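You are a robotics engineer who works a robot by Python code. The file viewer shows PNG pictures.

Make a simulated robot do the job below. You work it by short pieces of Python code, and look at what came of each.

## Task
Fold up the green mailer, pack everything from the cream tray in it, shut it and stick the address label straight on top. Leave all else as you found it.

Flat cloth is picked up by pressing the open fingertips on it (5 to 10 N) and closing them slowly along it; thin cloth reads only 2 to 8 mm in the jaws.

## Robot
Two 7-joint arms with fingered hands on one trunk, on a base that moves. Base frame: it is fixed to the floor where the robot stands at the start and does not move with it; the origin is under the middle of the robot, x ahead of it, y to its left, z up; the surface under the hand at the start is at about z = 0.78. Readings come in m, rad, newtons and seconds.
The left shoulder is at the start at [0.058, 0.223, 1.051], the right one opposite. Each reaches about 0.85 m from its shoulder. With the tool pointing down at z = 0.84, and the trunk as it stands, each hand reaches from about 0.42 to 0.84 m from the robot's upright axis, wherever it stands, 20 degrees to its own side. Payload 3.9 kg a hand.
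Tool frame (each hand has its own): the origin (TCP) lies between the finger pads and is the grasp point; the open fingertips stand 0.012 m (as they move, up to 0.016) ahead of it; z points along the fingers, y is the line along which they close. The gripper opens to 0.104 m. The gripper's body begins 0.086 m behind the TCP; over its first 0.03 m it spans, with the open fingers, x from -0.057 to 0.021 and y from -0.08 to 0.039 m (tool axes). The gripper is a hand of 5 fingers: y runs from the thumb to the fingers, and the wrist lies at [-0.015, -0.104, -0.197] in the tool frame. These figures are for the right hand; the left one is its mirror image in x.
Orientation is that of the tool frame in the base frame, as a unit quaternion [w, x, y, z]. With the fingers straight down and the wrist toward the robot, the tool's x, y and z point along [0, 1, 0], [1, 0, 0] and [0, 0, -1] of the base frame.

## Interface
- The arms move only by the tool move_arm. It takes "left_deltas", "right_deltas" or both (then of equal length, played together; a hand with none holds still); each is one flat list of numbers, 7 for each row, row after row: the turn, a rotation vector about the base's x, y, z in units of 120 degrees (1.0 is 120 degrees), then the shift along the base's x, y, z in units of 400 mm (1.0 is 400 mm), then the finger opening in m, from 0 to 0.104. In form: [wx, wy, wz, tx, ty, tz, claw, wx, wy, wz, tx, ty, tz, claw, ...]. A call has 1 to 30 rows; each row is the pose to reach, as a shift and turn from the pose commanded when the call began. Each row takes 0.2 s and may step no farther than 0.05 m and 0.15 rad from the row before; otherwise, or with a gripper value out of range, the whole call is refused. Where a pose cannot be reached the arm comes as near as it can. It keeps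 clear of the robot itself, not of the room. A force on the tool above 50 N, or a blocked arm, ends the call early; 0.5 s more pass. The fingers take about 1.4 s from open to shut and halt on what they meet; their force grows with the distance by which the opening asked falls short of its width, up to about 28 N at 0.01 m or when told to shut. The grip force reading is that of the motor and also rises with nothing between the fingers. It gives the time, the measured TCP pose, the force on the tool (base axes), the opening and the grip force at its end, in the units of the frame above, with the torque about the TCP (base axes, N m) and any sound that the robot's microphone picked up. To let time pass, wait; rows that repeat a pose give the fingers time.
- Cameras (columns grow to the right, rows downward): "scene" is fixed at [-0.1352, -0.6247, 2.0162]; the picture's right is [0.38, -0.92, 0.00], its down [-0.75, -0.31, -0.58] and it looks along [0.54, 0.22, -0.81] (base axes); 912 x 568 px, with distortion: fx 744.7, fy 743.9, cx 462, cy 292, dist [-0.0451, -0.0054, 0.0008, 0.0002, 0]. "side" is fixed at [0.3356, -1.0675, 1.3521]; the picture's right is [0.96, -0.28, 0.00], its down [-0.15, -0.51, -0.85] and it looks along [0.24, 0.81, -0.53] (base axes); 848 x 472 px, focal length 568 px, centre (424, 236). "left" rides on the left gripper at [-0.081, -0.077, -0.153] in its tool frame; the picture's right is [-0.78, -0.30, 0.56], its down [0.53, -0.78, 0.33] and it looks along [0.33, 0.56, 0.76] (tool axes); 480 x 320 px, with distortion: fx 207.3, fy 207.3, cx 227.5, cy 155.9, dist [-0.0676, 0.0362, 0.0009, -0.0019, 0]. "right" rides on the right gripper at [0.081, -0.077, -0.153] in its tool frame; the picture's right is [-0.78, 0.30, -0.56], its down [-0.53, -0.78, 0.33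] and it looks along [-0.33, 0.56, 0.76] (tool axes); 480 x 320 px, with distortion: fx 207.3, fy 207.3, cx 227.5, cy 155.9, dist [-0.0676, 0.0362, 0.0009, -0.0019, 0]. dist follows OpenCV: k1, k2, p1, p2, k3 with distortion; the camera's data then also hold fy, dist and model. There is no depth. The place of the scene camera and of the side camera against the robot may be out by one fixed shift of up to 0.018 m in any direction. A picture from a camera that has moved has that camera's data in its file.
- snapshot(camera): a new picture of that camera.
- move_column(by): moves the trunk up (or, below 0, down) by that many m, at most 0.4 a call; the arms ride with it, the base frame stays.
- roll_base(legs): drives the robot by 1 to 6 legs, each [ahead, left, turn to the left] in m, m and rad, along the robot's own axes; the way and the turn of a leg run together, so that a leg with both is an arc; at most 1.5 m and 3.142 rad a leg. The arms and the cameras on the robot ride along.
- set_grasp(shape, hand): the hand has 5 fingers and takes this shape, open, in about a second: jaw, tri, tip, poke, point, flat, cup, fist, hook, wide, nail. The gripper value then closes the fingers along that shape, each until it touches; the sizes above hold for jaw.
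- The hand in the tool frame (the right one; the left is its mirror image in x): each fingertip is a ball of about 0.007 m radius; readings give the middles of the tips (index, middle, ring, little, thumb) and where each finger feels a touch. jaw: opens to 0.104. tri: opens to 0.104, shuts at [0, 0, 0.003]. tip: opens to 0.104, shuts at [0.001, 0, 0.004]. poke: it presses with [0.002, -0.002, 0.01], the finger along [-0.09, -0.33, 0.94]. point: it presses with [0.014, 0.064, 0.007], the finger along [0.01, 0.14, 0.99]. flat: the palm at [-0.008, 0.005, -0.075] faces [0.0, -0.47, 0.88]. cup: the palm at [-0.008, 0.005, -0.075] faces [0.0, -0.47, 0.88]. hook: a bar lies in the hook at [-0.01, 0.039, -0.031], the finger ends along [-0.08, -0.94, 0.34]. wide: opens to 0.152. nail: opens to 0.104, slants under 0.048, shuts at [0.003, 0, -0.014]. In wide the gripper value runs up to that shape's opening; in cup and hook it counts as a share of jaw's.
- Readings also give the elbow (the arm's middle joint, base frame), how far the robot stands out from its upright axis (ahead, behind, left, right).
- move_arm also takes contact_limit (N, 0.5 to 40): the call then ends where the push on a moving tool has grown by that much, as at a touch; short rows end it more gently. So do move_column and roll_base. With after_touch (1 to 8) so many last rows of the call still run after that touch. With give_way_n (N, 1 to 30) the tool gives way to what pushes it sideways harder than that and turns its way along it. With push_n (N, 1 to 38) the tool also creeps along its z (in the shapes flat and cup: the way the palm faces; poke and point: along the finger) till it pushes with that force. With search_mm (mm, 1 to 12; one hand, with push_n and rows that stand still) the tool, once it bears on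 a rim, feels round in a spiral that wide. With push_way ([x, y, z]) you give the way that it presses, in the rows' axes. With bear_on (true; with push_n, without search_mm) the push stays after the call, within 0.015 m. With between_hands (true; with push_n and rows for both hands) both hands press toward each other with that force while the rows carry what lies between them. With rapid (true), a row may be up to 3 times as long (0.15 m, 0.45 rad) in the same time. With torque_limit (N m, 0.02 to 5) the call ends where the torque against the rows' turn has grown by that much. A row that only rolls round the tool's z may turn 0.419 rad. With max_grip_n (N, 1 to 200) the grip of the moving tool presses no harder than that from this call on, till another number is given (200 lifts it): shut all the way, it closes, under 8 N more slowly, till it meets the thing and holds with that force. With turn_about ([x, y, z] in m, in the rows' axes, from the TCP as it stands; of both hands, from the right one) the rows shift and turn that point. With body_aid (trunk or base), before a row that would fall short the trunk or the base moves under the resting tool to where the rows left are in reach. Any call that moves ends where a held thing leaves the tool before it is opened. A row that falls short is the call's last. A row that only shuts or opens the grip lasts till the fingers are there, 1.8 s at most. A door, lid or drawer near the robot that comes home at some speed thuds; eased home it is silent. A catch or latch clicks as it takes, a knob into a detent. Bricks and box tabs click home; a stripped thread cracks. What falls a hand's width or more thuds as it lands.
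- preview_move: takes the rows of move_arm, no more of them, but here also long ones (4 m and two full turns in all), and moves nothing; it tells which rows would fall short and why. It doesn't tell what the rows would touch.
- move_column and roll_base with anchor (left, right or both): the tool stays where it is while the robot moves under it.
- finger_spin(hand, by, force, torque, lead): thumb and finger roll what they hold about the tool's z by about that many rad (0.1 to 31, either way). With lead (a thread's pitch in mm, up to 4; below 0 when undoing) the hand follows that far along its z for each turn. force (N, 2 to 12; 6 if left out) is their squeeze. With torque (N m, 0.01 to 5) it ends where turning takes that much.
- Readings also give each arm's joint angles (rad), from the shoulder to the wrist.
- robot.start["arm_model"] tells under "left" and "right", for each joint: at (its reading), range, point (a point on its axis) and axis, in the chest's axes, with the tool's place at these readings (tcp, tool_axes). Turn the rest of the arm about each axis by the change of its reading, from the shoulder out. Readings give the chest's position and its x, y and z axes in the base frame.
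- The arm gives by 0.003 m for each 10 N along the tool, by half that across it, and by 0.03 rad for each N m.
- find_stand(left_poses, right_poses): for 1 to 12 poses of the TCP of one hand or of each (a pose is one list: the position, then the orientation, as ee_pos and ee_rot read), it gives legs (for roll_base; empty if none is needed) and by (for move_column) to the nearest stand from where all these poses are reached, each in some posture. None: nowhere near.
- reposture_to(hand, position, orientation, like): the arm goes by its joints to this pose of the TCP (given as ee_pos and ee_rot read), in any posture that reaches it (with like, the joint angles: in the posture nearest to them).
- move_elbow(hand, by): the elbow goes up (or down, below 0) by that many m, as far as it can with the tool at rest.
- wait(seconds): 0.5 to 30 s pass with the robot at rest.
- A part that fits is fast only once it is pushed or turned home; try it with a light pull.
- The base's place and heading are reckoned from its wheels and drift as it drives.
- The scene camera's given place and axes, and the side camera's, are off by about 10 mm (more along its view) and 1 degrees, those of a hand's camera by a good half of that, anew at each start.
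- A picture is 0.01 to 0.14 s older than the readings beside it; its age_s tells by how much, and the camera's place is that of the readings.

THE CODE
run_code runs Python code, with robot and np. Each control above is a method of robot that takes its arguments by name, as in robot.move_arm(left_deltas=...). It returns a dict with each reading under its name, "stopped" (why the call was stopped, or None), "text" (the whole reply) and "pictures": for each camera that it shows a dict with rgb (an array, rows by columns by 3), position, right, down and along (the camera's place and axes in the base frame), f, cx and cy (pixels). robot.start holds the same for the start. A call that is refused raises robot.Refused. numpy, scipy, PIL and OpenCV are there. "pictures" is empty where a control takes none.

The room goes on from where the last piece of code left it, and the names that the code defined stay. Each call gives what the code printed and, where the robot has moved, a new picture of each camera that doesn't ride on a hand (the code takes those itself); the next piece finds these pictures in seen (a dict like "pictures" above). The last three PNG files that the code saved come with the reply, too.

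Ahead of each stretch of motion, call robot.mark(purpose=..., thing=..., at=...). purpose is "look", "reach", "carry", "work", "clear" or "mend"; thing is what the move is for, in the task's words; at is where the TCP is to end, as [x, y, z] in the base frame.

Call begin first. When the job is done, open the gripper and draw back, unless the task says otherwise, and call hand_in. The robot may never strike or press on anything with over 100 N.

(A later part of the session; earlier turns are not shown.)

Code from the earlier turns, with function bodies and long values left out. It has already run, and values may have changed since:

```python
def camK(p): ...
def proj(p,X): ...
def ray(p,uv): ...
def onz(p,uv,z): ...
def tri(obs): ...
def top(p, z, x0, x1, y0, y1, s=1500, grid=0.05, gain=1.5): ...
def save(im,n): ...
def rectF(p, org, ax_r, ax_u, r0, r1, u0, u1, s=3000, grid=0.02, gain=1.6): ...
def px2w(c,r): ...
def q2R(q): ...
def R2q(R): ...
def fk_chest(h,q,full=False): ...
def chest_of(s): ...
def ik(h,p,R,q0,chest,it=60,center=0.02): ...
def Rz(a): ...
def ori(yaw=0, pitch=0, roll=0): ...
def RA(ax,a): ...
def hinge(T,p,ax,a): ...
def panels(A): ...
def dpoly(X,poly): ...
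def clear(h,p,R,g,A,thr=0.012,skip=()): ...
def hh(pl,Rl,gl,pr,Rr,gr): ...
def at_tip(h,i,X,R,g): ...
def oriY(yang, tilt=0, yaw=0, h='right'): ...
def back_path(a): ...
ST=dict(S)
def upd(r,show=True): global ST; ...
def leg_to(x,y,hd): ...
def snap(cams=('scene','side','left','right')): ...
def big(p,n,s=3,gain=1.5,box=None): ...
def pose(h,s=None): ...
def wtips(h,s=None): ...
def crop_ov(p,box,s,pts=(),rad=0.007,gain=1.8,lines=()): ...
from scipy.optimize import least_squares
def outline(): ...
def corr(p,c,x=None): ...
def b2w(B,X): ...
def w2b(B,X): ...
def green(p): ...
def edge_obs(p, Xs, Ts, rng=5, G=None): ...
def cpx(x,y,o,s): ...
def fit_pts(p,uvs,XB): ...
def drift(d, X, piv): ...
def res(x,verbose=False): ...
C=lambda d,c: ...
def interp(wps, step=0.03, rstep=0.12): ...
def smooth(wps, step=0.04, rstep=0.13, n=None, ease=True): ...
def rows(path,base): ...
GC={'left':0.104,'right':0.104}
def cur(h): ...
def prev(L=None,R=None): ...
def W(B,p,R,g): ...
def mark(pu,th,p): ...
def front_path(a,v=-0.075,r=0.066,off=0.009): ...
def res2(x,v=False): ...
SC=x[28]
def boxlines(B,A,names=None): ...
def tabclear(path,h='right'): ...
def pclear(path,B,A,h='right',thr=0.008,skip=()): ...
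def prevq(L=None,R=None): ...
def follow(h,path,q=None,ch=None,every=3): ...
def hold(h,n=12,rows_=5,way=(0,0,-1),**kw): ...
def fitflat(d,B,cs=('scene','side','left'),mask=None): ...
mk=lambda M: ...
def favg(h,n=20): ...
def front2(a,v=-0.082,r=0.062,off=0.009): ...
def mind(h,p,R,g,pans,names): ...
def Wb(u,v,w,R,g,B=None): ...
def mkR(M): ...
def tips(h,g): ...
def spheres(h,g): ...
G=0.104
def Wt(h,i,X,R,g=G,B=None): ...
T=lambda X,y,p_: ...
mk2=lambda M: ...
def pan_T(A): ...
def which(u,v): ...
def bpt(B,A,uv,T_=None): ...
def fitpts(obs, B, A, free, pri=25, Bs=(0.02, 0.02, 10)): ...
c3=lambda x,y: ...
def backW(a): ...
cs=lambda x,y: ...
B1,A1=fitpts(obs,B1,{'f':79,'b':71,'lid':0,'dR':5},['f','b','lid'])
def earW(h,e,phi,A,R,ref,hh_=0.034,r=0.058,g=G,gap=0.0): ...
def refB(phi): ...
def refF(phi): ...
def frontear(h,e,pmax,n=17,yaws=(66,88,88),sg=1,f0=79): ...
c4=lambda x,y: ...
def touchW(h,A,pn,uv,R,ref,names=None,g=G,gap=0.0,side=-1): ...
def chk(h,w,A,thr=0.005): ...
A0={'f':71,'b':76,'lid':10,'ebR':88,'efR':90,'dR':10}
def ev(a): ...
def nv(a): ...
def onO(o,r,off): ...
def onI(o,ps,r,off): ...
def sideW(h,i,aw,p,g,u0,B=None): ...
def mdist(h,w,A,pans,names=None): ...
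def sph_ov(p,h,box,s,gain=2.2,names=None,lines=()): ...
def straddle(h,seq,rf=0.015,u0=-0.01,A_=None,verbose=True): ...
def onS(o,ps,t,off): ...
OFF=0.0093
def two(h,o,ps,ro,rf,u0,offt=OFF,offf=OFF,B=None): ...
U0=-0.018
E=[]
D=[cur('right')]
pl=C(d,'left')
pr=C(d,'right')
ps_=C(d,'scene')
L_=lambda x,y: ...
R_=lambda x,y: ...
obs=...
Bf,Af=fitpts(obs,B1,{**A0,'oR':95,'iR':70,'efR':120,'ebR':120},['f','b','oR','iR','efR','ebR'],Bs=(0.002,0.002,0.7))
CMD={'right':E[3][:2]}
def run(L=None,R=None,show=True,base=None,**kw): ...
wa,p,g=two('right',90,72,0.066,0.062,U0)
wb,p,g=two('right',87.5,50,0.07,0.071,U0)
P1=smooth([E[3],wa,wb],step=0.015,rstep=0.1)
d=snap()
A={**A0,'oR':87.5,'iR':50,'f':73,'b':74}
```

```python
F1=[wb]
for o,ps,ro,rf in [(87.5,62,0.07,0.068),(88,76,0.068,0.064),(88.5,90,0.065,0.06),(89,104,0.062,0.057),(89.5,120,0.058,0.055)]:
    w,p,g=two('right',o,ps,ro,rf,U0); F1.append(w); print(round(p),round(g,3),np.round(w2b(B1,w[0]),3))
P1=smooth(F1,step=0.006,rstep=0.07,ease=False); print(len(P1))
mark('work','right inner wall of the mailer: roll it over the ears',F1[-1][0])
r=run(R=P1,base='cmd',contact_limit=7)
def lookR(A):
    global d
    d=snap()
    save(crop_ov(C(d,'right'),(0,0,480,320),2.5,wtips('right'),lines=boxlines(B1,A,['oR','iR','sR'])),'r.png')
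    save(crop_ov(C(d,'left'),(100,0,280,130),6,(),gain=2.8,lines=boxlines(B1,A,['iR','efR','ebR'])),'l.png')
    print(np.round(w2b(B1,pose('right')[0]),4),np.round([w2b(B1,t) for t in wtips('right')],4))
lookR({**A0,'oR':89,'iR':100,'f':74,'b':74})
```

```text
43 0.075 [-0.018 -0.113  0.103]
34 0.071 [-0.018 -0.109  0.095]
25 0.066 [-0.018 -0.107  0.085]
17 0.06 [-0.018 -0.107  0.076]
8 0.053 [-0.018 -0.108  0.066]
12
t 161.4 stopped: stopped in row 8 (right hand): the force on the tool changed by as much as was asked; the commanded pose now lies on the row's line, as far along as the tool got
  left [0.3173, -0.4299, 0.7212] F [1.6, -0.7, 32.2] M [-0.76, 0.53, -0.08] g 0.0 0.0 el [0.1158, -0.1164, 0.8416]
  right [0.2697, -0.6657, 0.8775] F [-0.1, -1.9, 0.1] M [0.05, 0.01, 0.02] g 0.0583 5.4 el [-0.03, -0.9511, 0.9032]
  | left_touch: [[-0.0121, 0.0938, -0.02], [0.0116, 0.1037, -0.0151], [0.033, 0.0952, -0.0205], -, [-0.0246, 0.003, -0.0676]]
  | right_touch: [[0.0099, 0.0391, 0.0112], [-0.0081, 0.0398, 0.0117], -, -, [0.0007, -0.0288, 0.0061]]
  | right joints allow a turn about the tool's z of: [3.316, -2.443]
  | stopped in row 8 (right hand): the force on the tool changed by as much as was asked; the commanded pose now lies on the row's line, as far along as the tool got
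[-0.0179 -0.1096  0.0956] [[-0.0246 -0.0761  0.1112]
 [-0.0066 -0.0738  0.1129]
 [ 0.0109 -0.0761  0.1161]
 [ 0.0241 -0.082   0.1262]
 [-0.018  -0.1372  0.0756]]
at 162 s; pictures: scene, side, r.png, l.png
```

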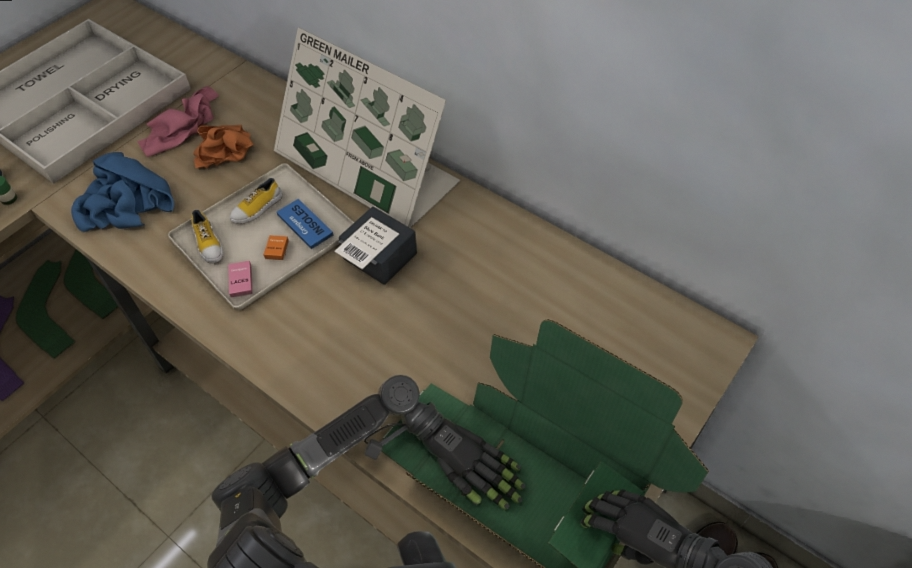

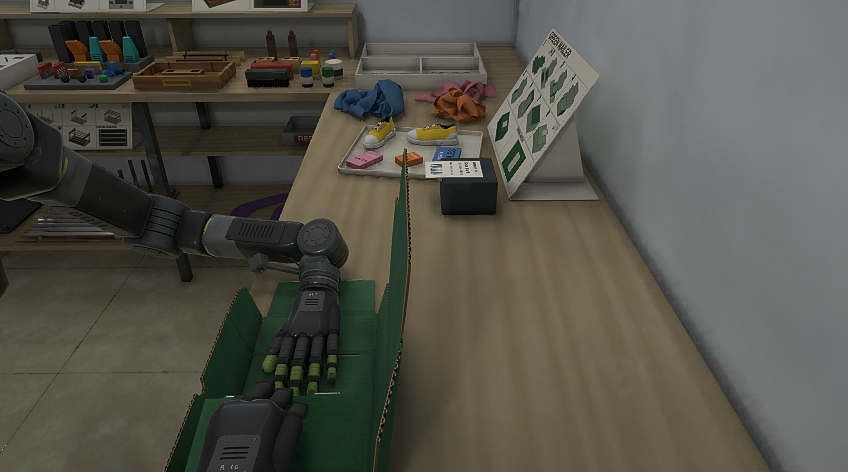

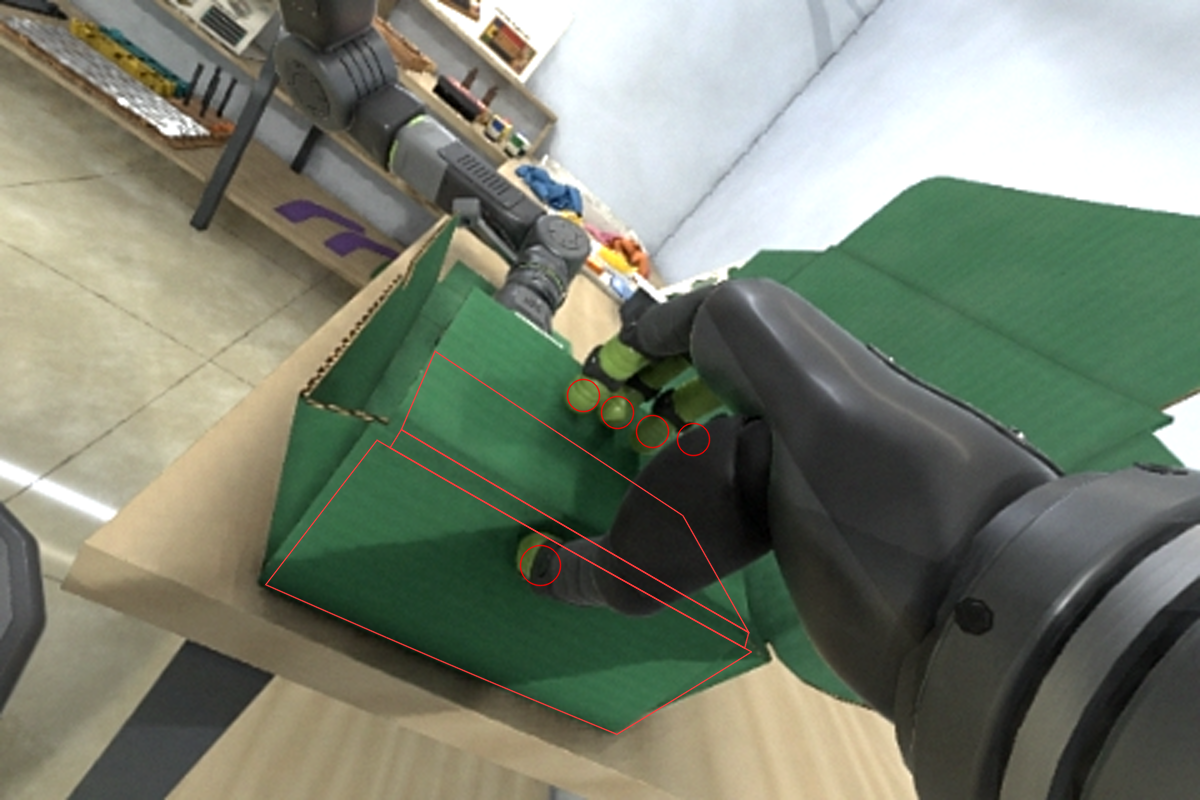

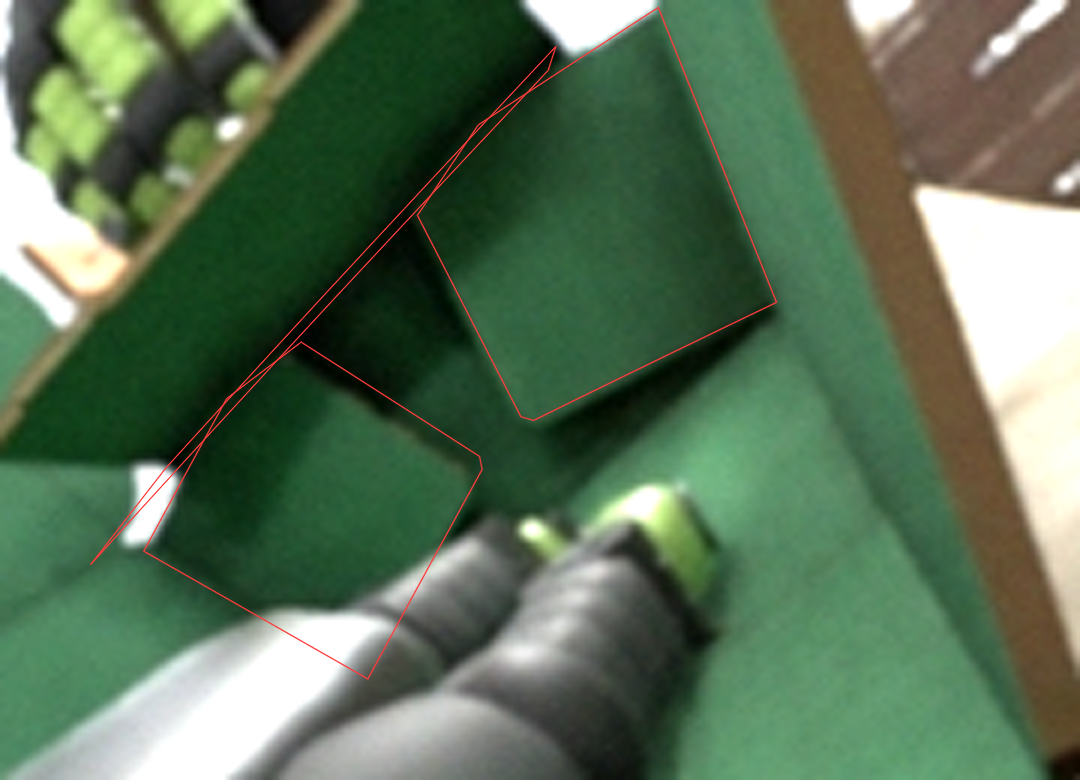

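```python
print(np.round(ST['right_fingertips'],4), ST['right_grip_width'])
def tips_jaw(h,g):
    f=g/0.104
    a=np.array([[0.006,0.007,0.004],[-0.011,0.007,0.004],[-0.027,0.008,0],[-0.042,0.01,-0.012],[0,-0.008,0.003]])
    b=np.array([[0.006,0.059,0.003],[-0.011,0.059,0.004],[-0.028,0.06,0],[-0.043,0.057,-0.019],[0,-0.06,0.002]])
    t=a+(b-a)*f; t[3,2]+=0.004*4*f*(1-f)
    if h=='left': t[:,0]*=-1
    return t
def fthumb(f,v,h_=0.066,off=0.0097):
    f=np.radians(f); return np.array([-0.0875*SC-h_*np.cos(f)-off*np.sin(f),v,0.002+h_*np.sin(f)-off*np.cos(f)])
def corner(o,ps,uf,rf,th,roll=0,x0=None,off=0.0105):
    O=onI(o,ps,0,0); e=ev(o+ps); n=nv(o+ps)
    def f(x):
        R=ori(*x[3:6]); T_=x[:3]+tips('right',x[6])@R.T; aw=np.c_[T_[:,1]+0.133*SC,T_[:,2]]-O
        return np.r_[T_[4]-th,T_[:2,0].mean()-uf,(aw[:2]@e).mean()-rf,(aw[:4]@n).min()-off,(x[5]-roll)*1e-3]
    s=least_squares(f,x0 if x0 is not None else [-0.05,-0.11,0.09,60,30,roll,0.07],x_scale=[.01,.01,.01,10,10,10,.01]); x=s.x
    return Wb(*x[:3],ori(*x[3:6]),x[6]),x
seq=[(90,66,-0.03,0.054,(-0.055,-0.150,0.074),0,73),(89,66,-0.052,0.054,(-0.105,-0.149,0.073),0,73),(88,67,-0.059,0.054,(-0.127,-0.130,0.068),0,73),(87,68,-0.058,0.054,fthumb(72,-0.116),0,73),
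 (86,72,-0.052,0.055,fthumb(89,-0.116),0,89),(85,90,-0.05,0.056,fthumb(89,-0.116),5,89),(84,105,-0.05,0.057,fthumb(89,-0.116,0.064),10,89),(83.5,120,-0.05,0.057,fthumb(89,-0.116,0.062),15,89),(83,134,-0.05,0.057,fthumb(89,-0.116,0.06),18,89),
 (83,134,-0.049,0.057,(-0.106,-0.136,0.06),14,86),(83,134,-0.043,0.056,(-0.088,-0.155,0.058),8,86),(83,134,-0.034,0.054,(-0.05,-0.153,0.054),2,86),(83.5,135,-0.028,0.053,(-0.03,-0.147,0.052),0,86)]
CW=[];x=None
for o,ps,uf,rf,th,ro,f in seq:
    w,x=corner(o,ps,uf,rf,np.array(th),ro,x); CW.append(w)
    A={**A0,'oR':o,'iR':ps,'f':f,'b':74 if f<80 else 89}
    print(o,ps,np.round(x[:3],3),np.round(x[3:6]),round(x[6],3),chk('right',w,A,0.008))
print(prevq(R=CW))
q=follow('right',interp([cur('right')]+CW),every=5)
```

```text
[[ 0.0067  0.0367  0.004 ]
 [-0.0113  0.0396  0.0038]
 [-0.0288  0.0393 -0.0001]
 [-0.042   0.0395 -0.0118]
 [ 0.0001 -0.034   0.0027]] 0.0583
90 66 [-0.044 -0.118  0.101] [71. 35. -0.] 0.071 [(3, 'iR', 'ixT'), (4, 'iR', 'miT')]
89 66 [-0.08  -0.118  0.101] [52. 33.  0.] 0.082 [(3, 'iR', 'ixT'), (6, 'iR', 'miT'), (8, 'iR', 'ix')]
88 67 [-0.095 -0.109  0.099] [33. 36.  0.] 0.083 [(2, 'iR', 'ixT'), (7, 'iR', 'ix'), (8, 'iR', 'miT')]
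87 68 [-0.089 -0.103  0.096] [26. 45. -0.] 0.075 [(2, 'f', 'thT'), (2, 'iR', 'ixT'), (4, 'f', 'th'), (7, 'iR', 'ix')]
86 72 [-0.077 -0.102  0.097] [34. 46. -0.] 0.061 [(2, 'f', 'thT'), (2, 'iR', 'ixT'), (4, 'f', 'th'), (7, 'iR', 'ix'), (7, 'iR', 'miT')]
85 90 [-0.075 -0.098  0.089] [42. 33.  5.] 0.055 [(2, 'f', 'thT'), (2, 'iR', 'miT'), (3, 'f', 'th'), (3, 'iR', 'ixT'), (6, 'iR', 'riT')]
84 105 [-0.075 -0.097  0.083] [46. 26. 10.] 0.052 [(2, 'f', 'thT'), (3, 'f', 'th'), (3, 'iR', 'miT'), (3, 'iR', 'riT'), (7, 'efR', 'th')]
83.5 120 [-0.074 -0.096  0.077] [47. 20. 15.] 0.05 [(2, 'f', 'th'), (2, 'f', 'thT'), (3, 'iR', 'liT'), (3, 'iR', 'riT'), (5, 'efR', 'th')]
83 134 [-0.074 -0.095  0.072] [48. 14. 18.] 0.05 [(2, 'efR', 'th'), (2, 'f', 'th'), (2, 'f', 'thT'), (3, 'iR', 'liT'), (5, 'iR', 'li')]
83 134 [-0.078 -0.106  0.069] [50. 10. 14.] 0.068 [(3, 'iR', 'liT'), (4, 'iR', 'riT'), (5, 'iR', 'li'), (7, 'efR', 'th'), (7, 'f', 'th')]
83 134 [-0.066 -0.118  0.066] [61.  7.  8.] 0.072 [(2, 'iR', 'riT'), (5, 'iR', 'liT'), (5, 'oR', 'th'), (6, 'iR', 'miT'), (6, 'iR', 'ri')]
83 134 [-0.043 -0.119  0.062] [79.  9.  2.] 0.054 [(2, 'iR', 'miT'), (4, 'iR', 'riT'), (5, 'iR', 'ixT'), (6, 'oR', 'thT'), (7, 'iR', 'mi')]
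83.5 135 [-0.03  -0.117  0.06 ] [90. 11. -0.] 0.045 [(1, 'oR', 'thT'), (2, 'iR', 'miT'), (2, 'oR', 'th'), (3, 'iR', 'ixT'), (6, 'iR', 'riT')]
right hand would fall short: row 3, 4, 5, 6 (row 3: joint 4 at its end (1 is at the shoulder); short by 0.015 m and 0.262 rad; another posture of the arm reaches the last pose; with body_aid the robot looks for a place from which the rows are in reach)
0 [ 0.7   0.77 -0.6   1.91  1.88 -1.05 -0.9 ] 0.0 0.0 [-0.3  -0.61  0.12]
5 [ 0.33  0.96 -0.5   2.47  0.9  -0.68  0.12] 0.0 0.0 [-0.39 -0.66  0.13]
10 [-0.16  0.51 -0.48  2.51 -0.11 -0.7   0.39] 0.047 0.1 [-0.52 -0.55  0.03]
15 [ 0.3   0.84 -0.58  2.5   0.54 -0.78  0.44] 0.0 0.0 [-0.39 -0.63  0.09]
20 [ 0.68  0.84 -0.73  2.29  1.12 -1.    0.35] 0.0 0.0 [-0.32 -0.63  0.13]
25 [ 0.88  0.83 -0.84  2.14  1.39 -1.13 -0.15] 0.0 0.0 [-0.28 -0.63  0.15]
29 [ 0.96  0.73 -0.87  1.88  1.67 -1.23 -0.75] 0.0 0.0 [-0.25 -0.6   0.15]
at 162 s; pictures: scene, side
```

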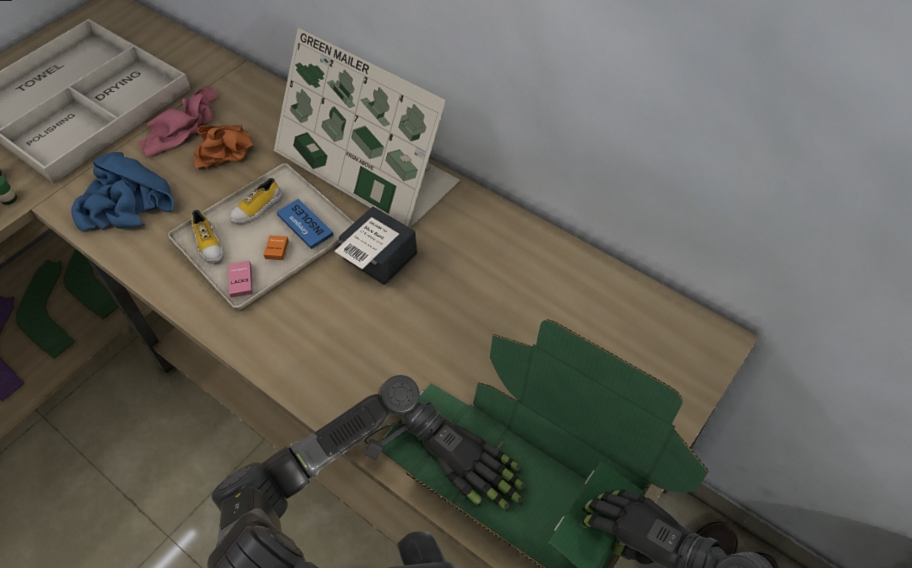

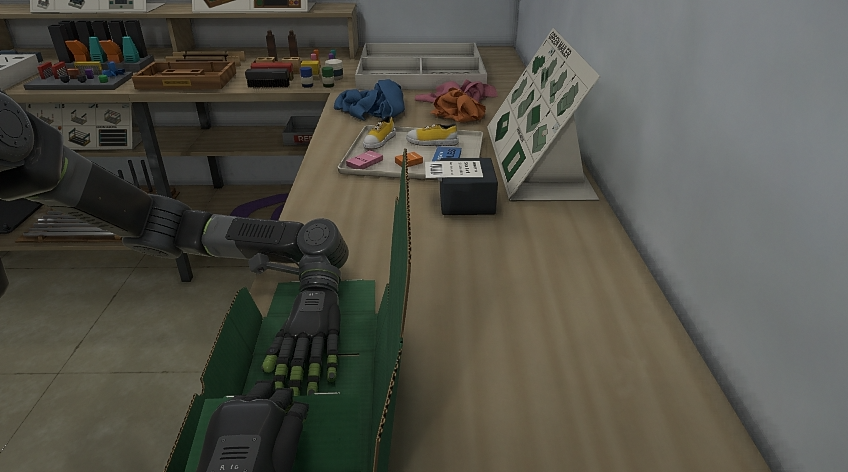

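```python
seq=[(90,67,-0.032,0.056,(-0.055,-0.150,0.076),0,73),(89,68,-0.058,0.058,(-0.105,-0.149,0.076),-6,73),(88,69,-0.066,0.06,(-0.127,-0.134,0.073),-12,73),(87,70,-0.066,0.061,fthumb(72,-0.118,0.072),-14,73),
 (86,73,-0.06,0.061,fthumb(89,-0.118,0.071),-10,89),(85,90,-0.057,0.06,fthumb(89,-0.118,0.069),-2,89),(84,105,-0.055,0.059,fthumb(89,-0.118,0.066),6,89),(83.5,120,-0.054,0.058,fthumb(89,-0.118,0.063),11,89),(83,134,-0.053,0.057,fthumb(89,-0.118,0.06),13,89),
 (83,134,-0.051,0.057,(-0.106,-0.137,0.06),11,86),(83,134,-0.044,0.056,(-0.088,-0.155,0.058),7,86),(83,134,-0.034,0.054,(-0.05,-0.153,0.054),2,86),(83.5,135,-0.028,0.053,(-0.03,-0.147,0.052),0,86)]
CW=[];x=None
for o,ps,uf,rf,th,ro,f in seq:
    w,x=corner(o,ps,uf,rf,np.array(th),ro,x); CW.append(w)
    A={**A0,'oR':o,'iR':ps,'f':f,'b':74 if f<80 else 89}
    print(o,ps,np.round(x[:3],3),np.round(x[3:6]),round(x[6],3),chk('right',w,A,0.008))
print(prevq(R=CW))
q=follow('right',interp([cur('right')]+CW),every=3)
```

```text
90 67 [-0.045 -0.116  0.102] [74. 33. -0.] 0.071 [(3, 'iR', 'ixT'), (4, 'iR', 'miT')]
89 68 [-0.083 -0.115  0.103] [53. 31. -6.] 0.08 [(3, 'iR', 'ixT'), (7, 'iR', 'miT'), (8, 'iR', 'ix')]
88 69 [-0.099 -0.107  0.102] [ 34.  35. -12.] 0.081 [(3, 'iR', 'ixT'), (7, 'iR', 'ix')]
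87 70 [-0.094 -0.099  0.1  ] [ 23.  46. -14.] 0.072 [(2, 'f', 'thT'), (2, 'iR', 'ixT'), (4, 'f', 'th'), (6, 'iR', 'ix'), (8, 'efR', 'thT')]
86 73 [-0.081 -0.1    0.101] [ 36.  46. -10.] 0.058 [(2, 'f', 'thT'), (2, 'iR', 'ixT'), (4, 'f', 'th'), (7, 'efR', 'thT'), (7, 'iR', 'ix')]
85 90 [-0.079 -0.097  0.091] [47. 32. -2.] 0.053 [(2, 'f', 'thT'), (2, 'iR', 'ixT'), (3, 'f', 'th'), (4, 'iR', 'miT'), (7, 'efR', 'th')]
84 105 [-0.078 -0.097  0.083] [50. 23.  6.] 0.049 [(2, 'f', 'thT'), (3, 'f', 'th'), (3, 'iR', 'miT'), (3, 'iR', 'riT'), (6, 'efR', 'th')]
83.5 120 [-0.077 -0.097  0.076] [49. 17. 11.] 0.048 [(2, 'f', 'th'), (2, 'f', 'thT'), (3, 'iR', 'riT'), (4, 'efR', 'th'), (4, 'iR', 'liT')]
83 134 [-0.076 -0.097  0.07 ] [48. 11. 13.] 0.047 [(2, 'f', 'th'), (2, 'f', 'thT'), (3, 'efR', 'th'), (3, 'iR', 'liT'), (5, 'iR', 'riT')]
83 134 [-0.079 -0.107  0.068] [50.  8. 11.] 0.066 [(3, 'iR', 'liT'), (3, 'iR', 'riT'), (5, 'iR', 'li'), (7, 'iR', 'ri')]
83 134 [-0.067 -0.118  0.066] [61.  7.  7.] 0.071 [(2, 'iR', 'riT'), (5, 'iR', 'liT'), (5, 'iR', 'miT'), (5, 'oR', 'th'), (6, 'iR', 'ri')]
83 134 [-0.043 -0.119  0.062] [79.  9.  2.] 0.054 [(2, 'iR', 'miT'), (4, 'iR', 'riT'), (5, 'iR', 'ixT'), (6, 'oR', 'thT'), (7, 'iR', 'mi')]
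83.5 135 [-0.03  -0.117  0.06 ] [90. 11. -0.] 0.045 [(1, 'oR', 'thT'), (2, 'iR', 'miT'), (2, 'oR', 'th'), (3, 'iR', 'ixT'), (6, 'iR', 'riT')]
right hand would fall short: row 3, 4, 5, 6 (row 3: joint 4 at its end (1 is at the shoulder); short by 0.018 m and 0.332 rad; another posture of the arm reaches the last pose; with body_aid the robot looks for a place from which the rows are in reach)
0 [ 0.72  0.76 -0.61  1.91  1.88 -1.06 -0.9 ] 0.0 0.0 [-0.3  -0.61  0.12]
3 [ 0.54  0.93 -0.57  2.22  1.57 -0.74 -0.53] 0.0 0.0 [-0.35 -0.65  0.13]
6 [ 0.36  0.95 -0.52  2.51  0.84 -0.75  0.08] 0.0 0.0 [-0.39 -0.66  0.12]
9 [ 0.08  0.66 -0.57  2.51  0.07 -1.04  0.27] 0.087 0.19 [-0.45 -0.59  0.05]
12 [-0.14  0.47 -0.65  2.51 -0.43 -0.83  0.31] 0.06 0.13 [-0.51 -0.54  0.02]
15 [ 0.02  0.74 -0.56  2.51 -0.03 -0.61  0.4 ] 0.029 0.06 [-0.46 -0.61  0.06]
18 [ 0.43  0.91 -0.7   2.51  0.54 -0.78  0.4 ] 0.0 0.0 [-0.37 -0.65  0.12]
21 [ 0.67  0.9  -0.78  2.39  0.93 -0.91  0.37] 0.0 0.0 [-0.33 -0.64  0.14]
24 [ 0.82  0.86 -0.84  2.31  1.12 -1.1   0.33] 0.0 0.0 [-0.3  -0.63  0.15]
27 [ 0.92  0.85 -0.89  2.14  1.39 -1.1  -0.14] 0.0 0.0 [-0.28 -0.63  0.16]
30 [ 0.97  0.78 -0.9   1.95  1.62 -1.16 -0.61] 0.0 0.0 [-0.26 -0.61  0.16]
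31 [ 0.99  0.75 -0.91  1.88  1.69 -1.21 -0.75] 0.0 0.0 [-0.25 -0.6   0.16]
at 162 s; pictures: scene, side
```

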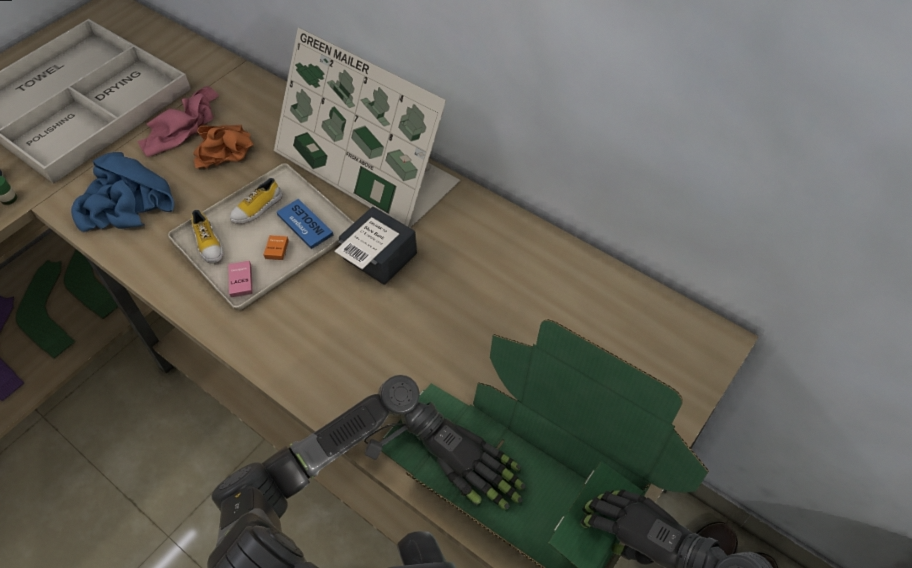

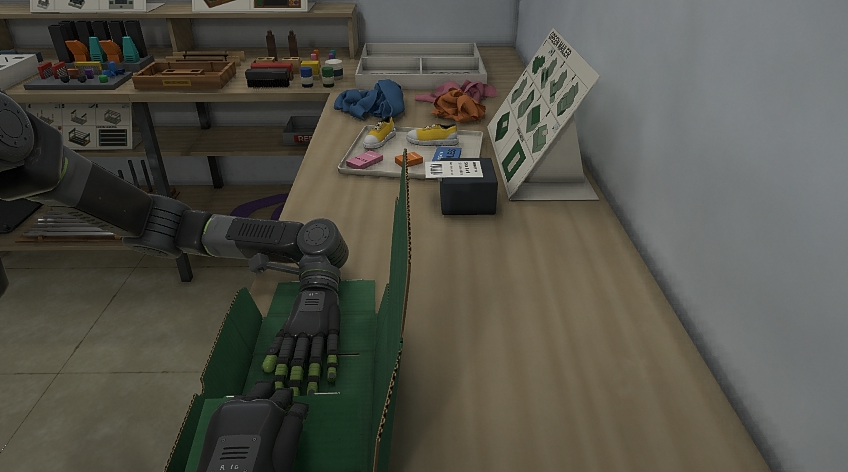

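```python
seq=[(90,67,-0.032,0.055,(-0.055,-0.150,0.076),0,73),(89,68,-0.056,0.056,(-0.105,-0.149,0.076),0,73),(88,69,-0.063,0.057,(-0.127,-0.134,0.073),2,73),(87,70,-0.062,0.058,fthumb(72,-0.118,0.072),4,73),
 (86,74,-0.057,0.059,fthumb(89,-0.118,0.071),4,89),(85,90,-0.056,0.059,fthumb(89,-0.118,0.069),5,89),(84,105,-0.055,0.059,fthumb(89,-0.118,0.066),8,89),(83.5,120,-0.054,0.058,fthumb(89,-0.118,0.063),13,89),(83,134,-0.053,0.057,fthumb(89,-0.118,0.06),16,89),
 (83,134,-0.051,0.057,(-0.106,-0.137,0.06),13,86),(83,134,-0.044,0.056,(-0.088,-0.155,0.058),8,86),(83,134,-0.034,0.054,(-0.05,-0.153,0.054),2,86),(83.5,135,-0.028,0.053,(-0.03,-0.147,0.052),0,86)]
CW=[];x=None
for o,ps,uf,rf,th,ro,f in seq:
    w,x=corner(o,ps,uf,rf,np.array(th),ro,x); CW.append(w)
    A={**A0,'oR':o,'iR':ps,'f':f,'b':74 if f<80 else 89}
    print(o,ps,np.round(x[:3],3),np.round(x[3:6]),round(x[6],3),chk('right',w,A,0.008))
cp,cR=chest_of(ST); print(w2b(B1,cp), robot.start['chest position'], robot.start['chest axes'])
for dz in (0.1,0.15):
    print(dz); ch=(cp+[0,0,dz],cR); q=follow('right',[cur('right')]*3+interp([cur('right')]+CW[:7]),ch=ch,every=3)
```

```text
90 67 [-0.045 -0.117  0.101] [73. 33. -0.] 0.07 [(3, 'iR', 'ixT'), (4, 'iR', 'miT')]
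89 68 [-0.082 -0.116  0.102] [55. 30.  0.] 0.079 [(3, 'iR', 'ixT'), (6, 'iR', 'miT'), (8, 'iR', 'ix')]
88 69 [-0.097 -0.109  0.101] [41. 33.  2.] 0.081 [(3, 'iR', 'ixT'), (6, 'iR', 'miT'), (8, 'iR', 'ix')]
87 70 [-0.092 -0.101  0.098] [37. 42.  4.] 0.071 [(2, 'f', 'thT'), (2, 'iR', 'ixT'), (3, 'f', 'th'), (6, 'iR', 'miT'), (7, 'efR', 'th')]
86 74 [-0.079 -0.101  0.099] [47. 43.  4.] 0.057 [(2, 'f', 'thT'), (2, 'iR', 'ixT'), (3, 'f', 'th'), (5, 'iR', 'miT'), (7, 'efR', 'th')]
85 90 [-0.078 -0.098  0.091] [50. 32.  5.] 0.053 [(2, 'f', 'thT'), (2, 'iR', 'miT'), (3, 'f', 'th'), (3, 'iR', 'ixT'), (6, 'efR', 'th')]
84 105 [-0.077 -0.097  0.083] [50. 23.  8.] 0.05 [(2, 'f', 'th'), (2, 'f', 'thT'), (3, 'iR', 'miT'), (3, 'iR', 'riT'), (5, 'efR', 'th')]
83.5 120 [-0.076 -0.097  0.077] [50. 17. 13.] 0.048 [(2, 'f', 'th'), (2, 'f', 'thT'), (3, 'iR', 'riT'), (4, 'efR', 'th'), (4, 'iR', 'liT')]
83 134 [-0.076 -0.097  0.071] [49. 13. 16.] 0.048 [(2, 'efR', 'th'), (2, 'f', 'th'), (2, 'f', 'thT'), (3, 'iR', 'liT'), (6, 'iR', 'li')]
83 134 [-0.079 -0.107  0.069] [51.  9. 13.] 0.067 [(3, 'iR', 'liT'), (4, 'iR', 'riT'), (5, 'iR', 'li'), (7, 'iR', 'ri')]
83 134 [-0.067 -0.118  0.066] [62.  7.  8.] 0.071 [(2, 'iR', 'riT'), (5, 'iR', 'liT'), (6, 'iR', 'miT'), (6, 'iR', 'ri'), (6, 'oR', 'th')]
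83 134 [-0.043 -0.119  0.062] [79.  9.  2.] 0.054 [(2, 'iR', 'miT'), (4, 'iR', 'riT'), (5, 'iR', 'ixT'), (6, 'oR', 'thT'), (7, 'iR', 'mi')]
83.5 135 [-0.03  -0.117  0.06 ] [90. 11.  0.] 0.045 [(1, 'oR', 'thT'), (2, 'iR', 'miT'), (2, 'oR', 'th'), (3, 'iR', 'ixT'), (6, 'iR', 'riT')]
[-0.43794384 -0.02222243  0.31526029] [0.0193, -0.0026, 1.0568] [[0.9859, 0.0004, -0.1675], [0.0, 1.0, 0.0021], [0.1675, -0.0021, 0.9859]]
0.1
0 [ 0.63  0.65 -0.67  1.65  1.9  -1.14 -1.24] 0.0 0.0 [-0.31 -0.58  0.19]
3 [ 0.54  0.69 -0.62  1.75  1.85 -1.04 -1.17] 0.0 0.0 [-0.33 -0.59  0.18]
6 [ 0.31  0.83 -0.57  2.07  1.58 -0.68 -0.83] 0.0 0.0 [-0.39 -0.63  0.19]
9 [ 0.05  0.8  -0.48  2.31  0.85 -0.57 -0.19] 0.0 0.0 [-0.45 -0.63  0.18]
12 [-0.2   0.59 -0.38  2.36  0.52 -0.5  -0.07] 0.0 0.0 [-0.52 -0.58  0.14]
15 [ 0.02  0.83 -0.6   2.23  0.77 -0.2  -0.11] 0.0 0.0 [-0.46 -0.63  0.18]
18 [ 0.21  0.8  -0.64  2.24  0.83 -0.6  -0.02] 0.0 0.0 [-0.41 -0.62  0.18]
19 [ 0.27  0.79 -0.66  2.23  0.86 -0.71  0.01] 0.0 0.0 [-0.4  -0.62  0.18]
0.15
0 [ 0.58  0.6  -0.68  1.53  1.89 -1.14 -1.38] 0.0 0.0 [-0.31 -0.57  0.22]
3 [ 0.49  0.63 -0.62  1.64  1.85 -1.04 -1.31] 0.0 0.0 [-0.34 -0.58  0.22]
6 [ 0.24  0.76 -0.56  1.95  1.63 -0.67 -1.03] 0.0 0.0 [-0.41 -0.61  0.22]
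9 [-0.02  0.74 -0.5   2.18  0.94 -0.49 -0.41] 0.0 0.0 [-0.47 -0.61  0.21]
12 [-0.24  0.54 -0.4   2.21  0.67 -0.37 -0.31] 0.0 0.0 [-0.54 -0.56  0.19]
15 [ 0.07  0.84 -0.75  2.08  0.93 -0.03 -0.31] 0.0 0.0 [-0.45 -0.63  0.23]
18 [ 0.14  0.75 -0.64  2.11  0.9  -0.51 -0.21] 0.0 0.0 [-0.43 -0.61  0.21]
19 [ 0.18  0.73 -0.65  2.11  0.9  -0.62 -0.17] 0.0 0.0 [-0.42 -0.61  0.21]
at 162 s; pictures: none, as the robot has not moved
```

```python
mark('mend','right side wall of the mailer: make room for the arm to hold the front wall too',pose('right')[0])
r=upd(robot.move_column(by=0.11,anchor='both'))
CMD['right']=None
print(w2b(B1,chest_of(ST)[0]),ST['chest axes'],np.round(w2b(B1,pose('right')[0]),4))
d=snap()
A={**A0,'oR':92,'iR':72,'f':74,'b':74,'efR':100,'ebR':100}
save(crop_ov(C(d,'scene'),(380,290,780,568),3.2,(),gain=2,lines=boxlines(B1,A)),'s.png')
save(crop_ov(C(d,'side'),(140,130,460,472),3,(),gain=2,lines=boxlines(B1,A)),'d.png')
print(prevq(R=CW))
```

```text
t 164.2 stopped: None
  left [0.3186, -0.431, 0.7223] F [-0.2, 1.2, 33.0] M [-0.77, 0.58, -0.12] g 0.0961 0.2 el [0.1135, -0.1624, 0.9383]
  right [0.2689, -0.664, 0.8767] F [-0.3, -1.1, 1.7] M [0.02, -0.02, -0.03] g 0.0548 0.5 el [-0.0542, -0.9111, 0.9842]
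  | left_touch: [[-0.0114, 0.0936, -0.0211], [0.0096, 0.1037, -0.015], [0.0316, 0.0953, -0.0198], -, [-0.0241, 0.0031, -0.0677]]
  | right_touch: [[0.0096, 0.0376, 0.0117], [-0.0092, 0.0369, 0.0124], -, -, [-0.0002, -0.028, 0.0069]]
[-0.46568085 -0.01995121  0.42486029] [[0.9612, -0.2752, -0.0175], [0.2752, 0.9614, 0.0008], [0.0166, -0.0056, 0.9998]] [-0.0191 -0.1081  0.0948]
every row is in reach
at 164 s; pictures: scene, side, s.png, d.png
```

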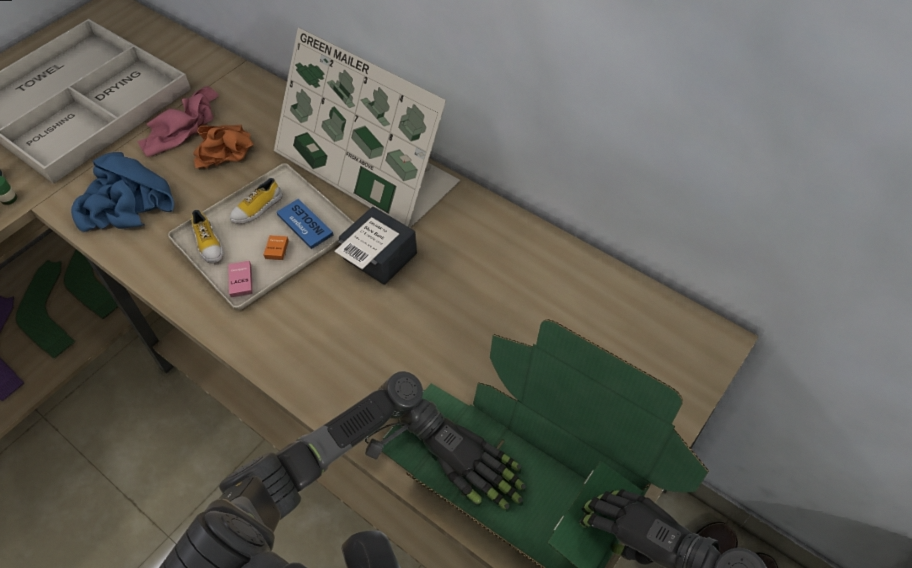

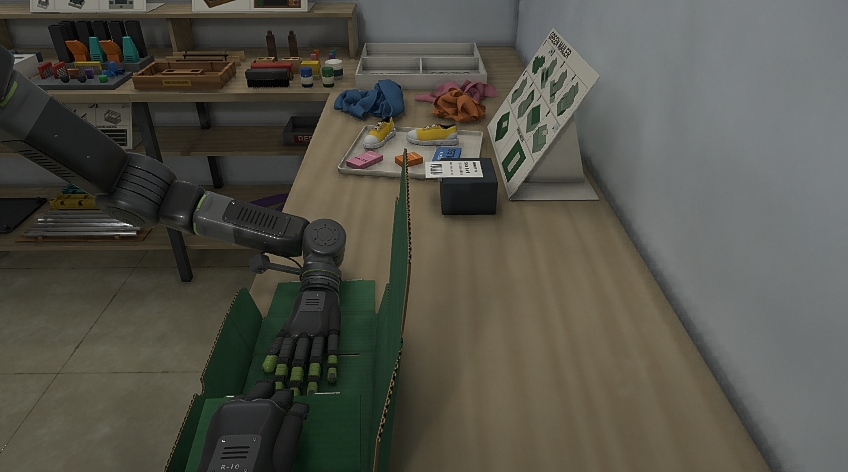

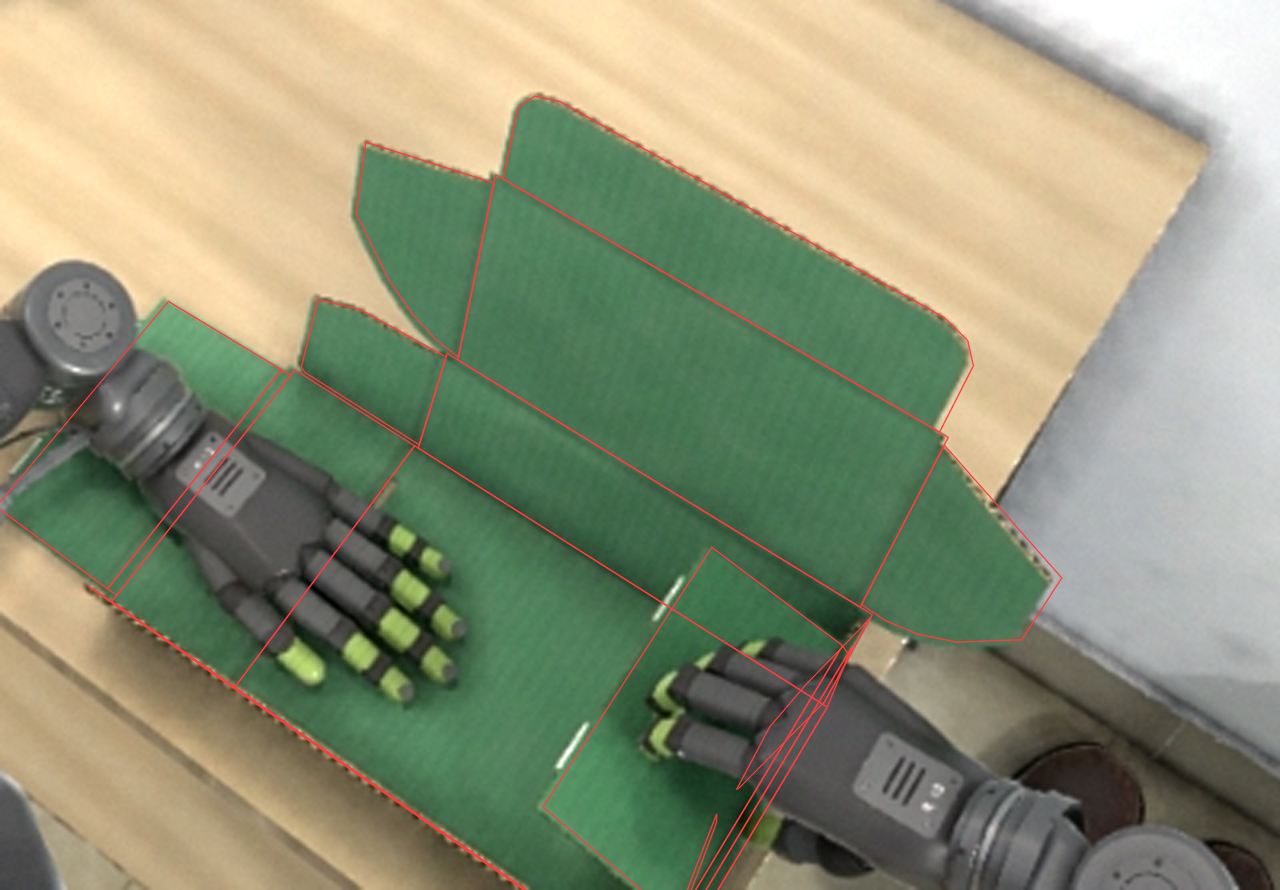

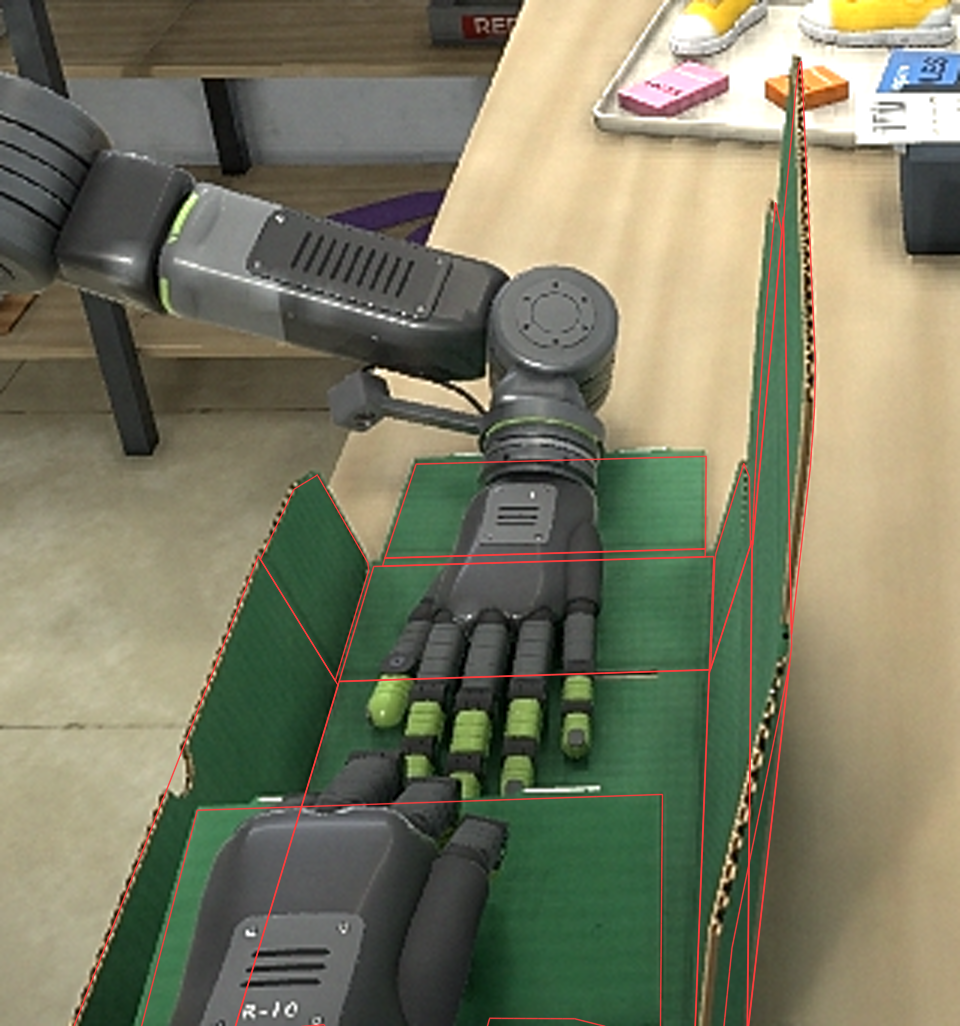

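```python
Ac={**A0,'oR':88,'iR':68,'f':74,'b':74,'efR':95,'ebR':95,'dR':13}
def topedge(A,v=0): return (pan_T(A)['tuck']@[0.418,v,0.001,1])[:3]*SC
RL=ori(-10,-28)
def hookW(A,gap,dep=0.04,v=0.02):
    E_=topedge(A); p=at_tip('left',1,[E_[0]+0.09,v,E_[2]-dep],RL,G)
    for k in range(200):
        w=W(B1,p,RL,G); dd=mdist('left',w,A,['tuck'])-0.001-gap
        if dd<2e-4: break
        p=p-np.array([min(dd,0.01),0,0])
    return w
print(topedge(Ac),topedge({**Ac,'b':90}))
h0=hookW(Ac,0.01); h1=hookW({**Ac,'b':90,'lid':11},0.0)
print(np.round(w2b(B1,h0[0]),3),np.round(w2b(B1,h1[0]),3))
p0,Ra,_=cur('left'); x0=w2b(B1,p0); print(x0)
xh=w2b(B1,h0[0])
LW=[(p0,Ra,G),Wb(x0[0],x0[1],x0[2]+0.06,ori(-88,22),G),Wb(-0.04,0.13,0.13,ori(-65,10),G),Wb(-0.03,0.08,0.28,ori(-35,-5),G),Wb(xh[0]-0.035,xh[1]+0.01,xh[2]+0.035,ori(-14,-16),G),Wb(xh[0]-0.003,xh[1],xh[2]+0.02,ori(-10,-24),G),h0]
PL=smooth(LW,step=0.045); print(len(PL)); pclear(PL,B1,Ac,'left',0.015,skip=('floor','oL','sL','iL'))
print(prevq(L=PL+[h1]))
q=follow('left',PL+[h1],every=3)
print([round(hh(w[0],w[1],w[2],*CW[3])*1000) if np.isscalar(hh(w[0],w[1],w[2],*CW[3])) else hh(w[0],w[1],w[2],*CW[3]) for w in PL])
```

```text
[0.13520941 0.         0.32421503] [0.04424085 0.         0.3250434 ]
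[0.09  0.027 0.317] [-0.018  0.027  0.317]
[-0.02348465  0.13010019 -0.05963971]
15
11 [(9, 'tuck', 'miT'), (14, 'tuck', 'mi')]
14 [(11, 'tuck', 'th'), (11, 'tuck', 'thT'), (14, 'tuck', 'ix')]
every row is in reach
0 [ 0.34  0.57 -0.41  1.3   1.73 -1.3  -1.57] 0.0 0.0 [-0.4   0.22  0.16]
3 [ 0.29  0.78 -0.4   1.86  1.49 -1.11 -0.85] 0.0 0.0 [-0.42  0.27  0.2 ]
6 [ 0.58  0.83 -0.48  2.19  1.16 -1.36  0.02] 0.0 0.0 [-0.37  0.29  0.24]
9 [ 1.17  0.61 -0.78  2.1   1.13 -1.81  0.67] 0.0 0.0 [-0.24  0.23  0.33]
12 [ 1.57  0.39 -1.08  1.51  1.24 -1.84  0.82] 0.0 0.0 [-0.19  0.16  0.43]
15 [ 1.61  0.45 -1.23  1.7   1.49 -1.85  1.09] 0.0 0.0 [-0.2   0.18  0.44]
[(145, 'miT', 'ixT'), (130, 'miT', 'ixT'), (120, 'ixT', 'ixT'), (116, 'ixT', 'ixT'), (121, 'ixT', 'ixT'), (136, 'ixT', 'ixT'), (153, 'ixT', 'ix'), (169, 'thT', 'ix'), (185, 'thT', 'ix'), (206, 'thT', 'ix'), (240, 'thT', 'ix'), (273, 'thT', 'mi'), (289, 'thT', 'ri'), (293, 'thT', 'ri'), (279, 'thT', 'ri')]
at 164 s; pictures: scene, side
```

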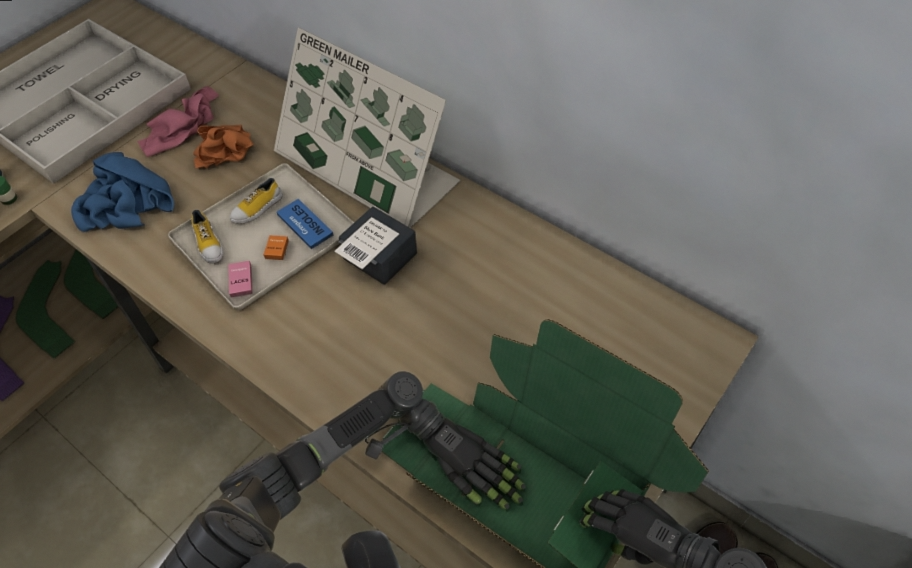

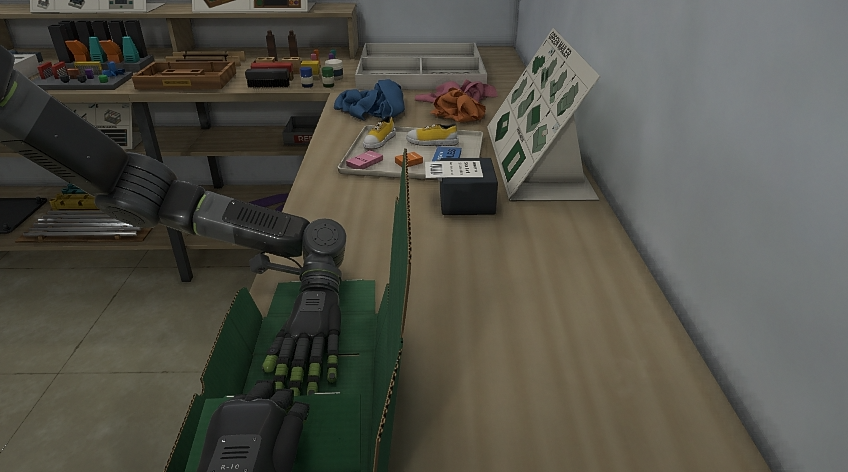

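```python
c0=cur('right'); c0=(c0[0],c0[1],0.058)
P1=smooth([c0]+CW[:4],step=0.012,rstep=0.1); print(len(P1))
mark('mend','front wall of the mailer: hold it upright so that its ear goes under the side wall',CW[3][0])
r=run(R=P1,contact_limit=10)
A={**Ac,'oR':87,'iR':70}
lookR(A)
```

```text
11
t 169.3 stopped: stopped in row 11 (right hand): the held thing left the tool; the commanded pose is now the measured one
  left [0.3184, -0.4309, 0.7223] F [1.2, 1.3, 31.3] M [-0.72, 0.58, -0.1] g 0.0 0.0 el [0.1138, -0.1657, 0.944]
  right [0.1997, -0.6407, 0.8801] F [-0.8, -1.4, 0.8] M [0.01, -0.01, 0.01] g 0.0726 0.0 el [-0.266, -0.845, 0.9296]
  | left_touch: [[-0.0125, 0.0941, -0.0192], [0.0107, 0.1041, -0.0142], [0.0326, 0.0964, -0.0202], -, [-0.0241, 0.0029, -0.0681]]
  | right_touch: [[0.0081, 0.0407, 0.0093], -, -, -, -]
  | right joints allow a turn about the tool's z of: [0.524, -4.887]
  | stopped in row 11 (right hand): the held thing left the tool; the commanded pose is now the measured one
[-0.0918 -0.1011  0.0982] [[-0.0652 -0.0771  0.1256]
 [-0.0569 -0.0908  0.1222]
 [-0.0478 -0.1061  0.1231]
 [-0.0465 -0.1229  0.1334]
 [-0.1176 -0.1172  0.0671]]
at 169 s; pictures: scene, side, r.png, l.png
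```

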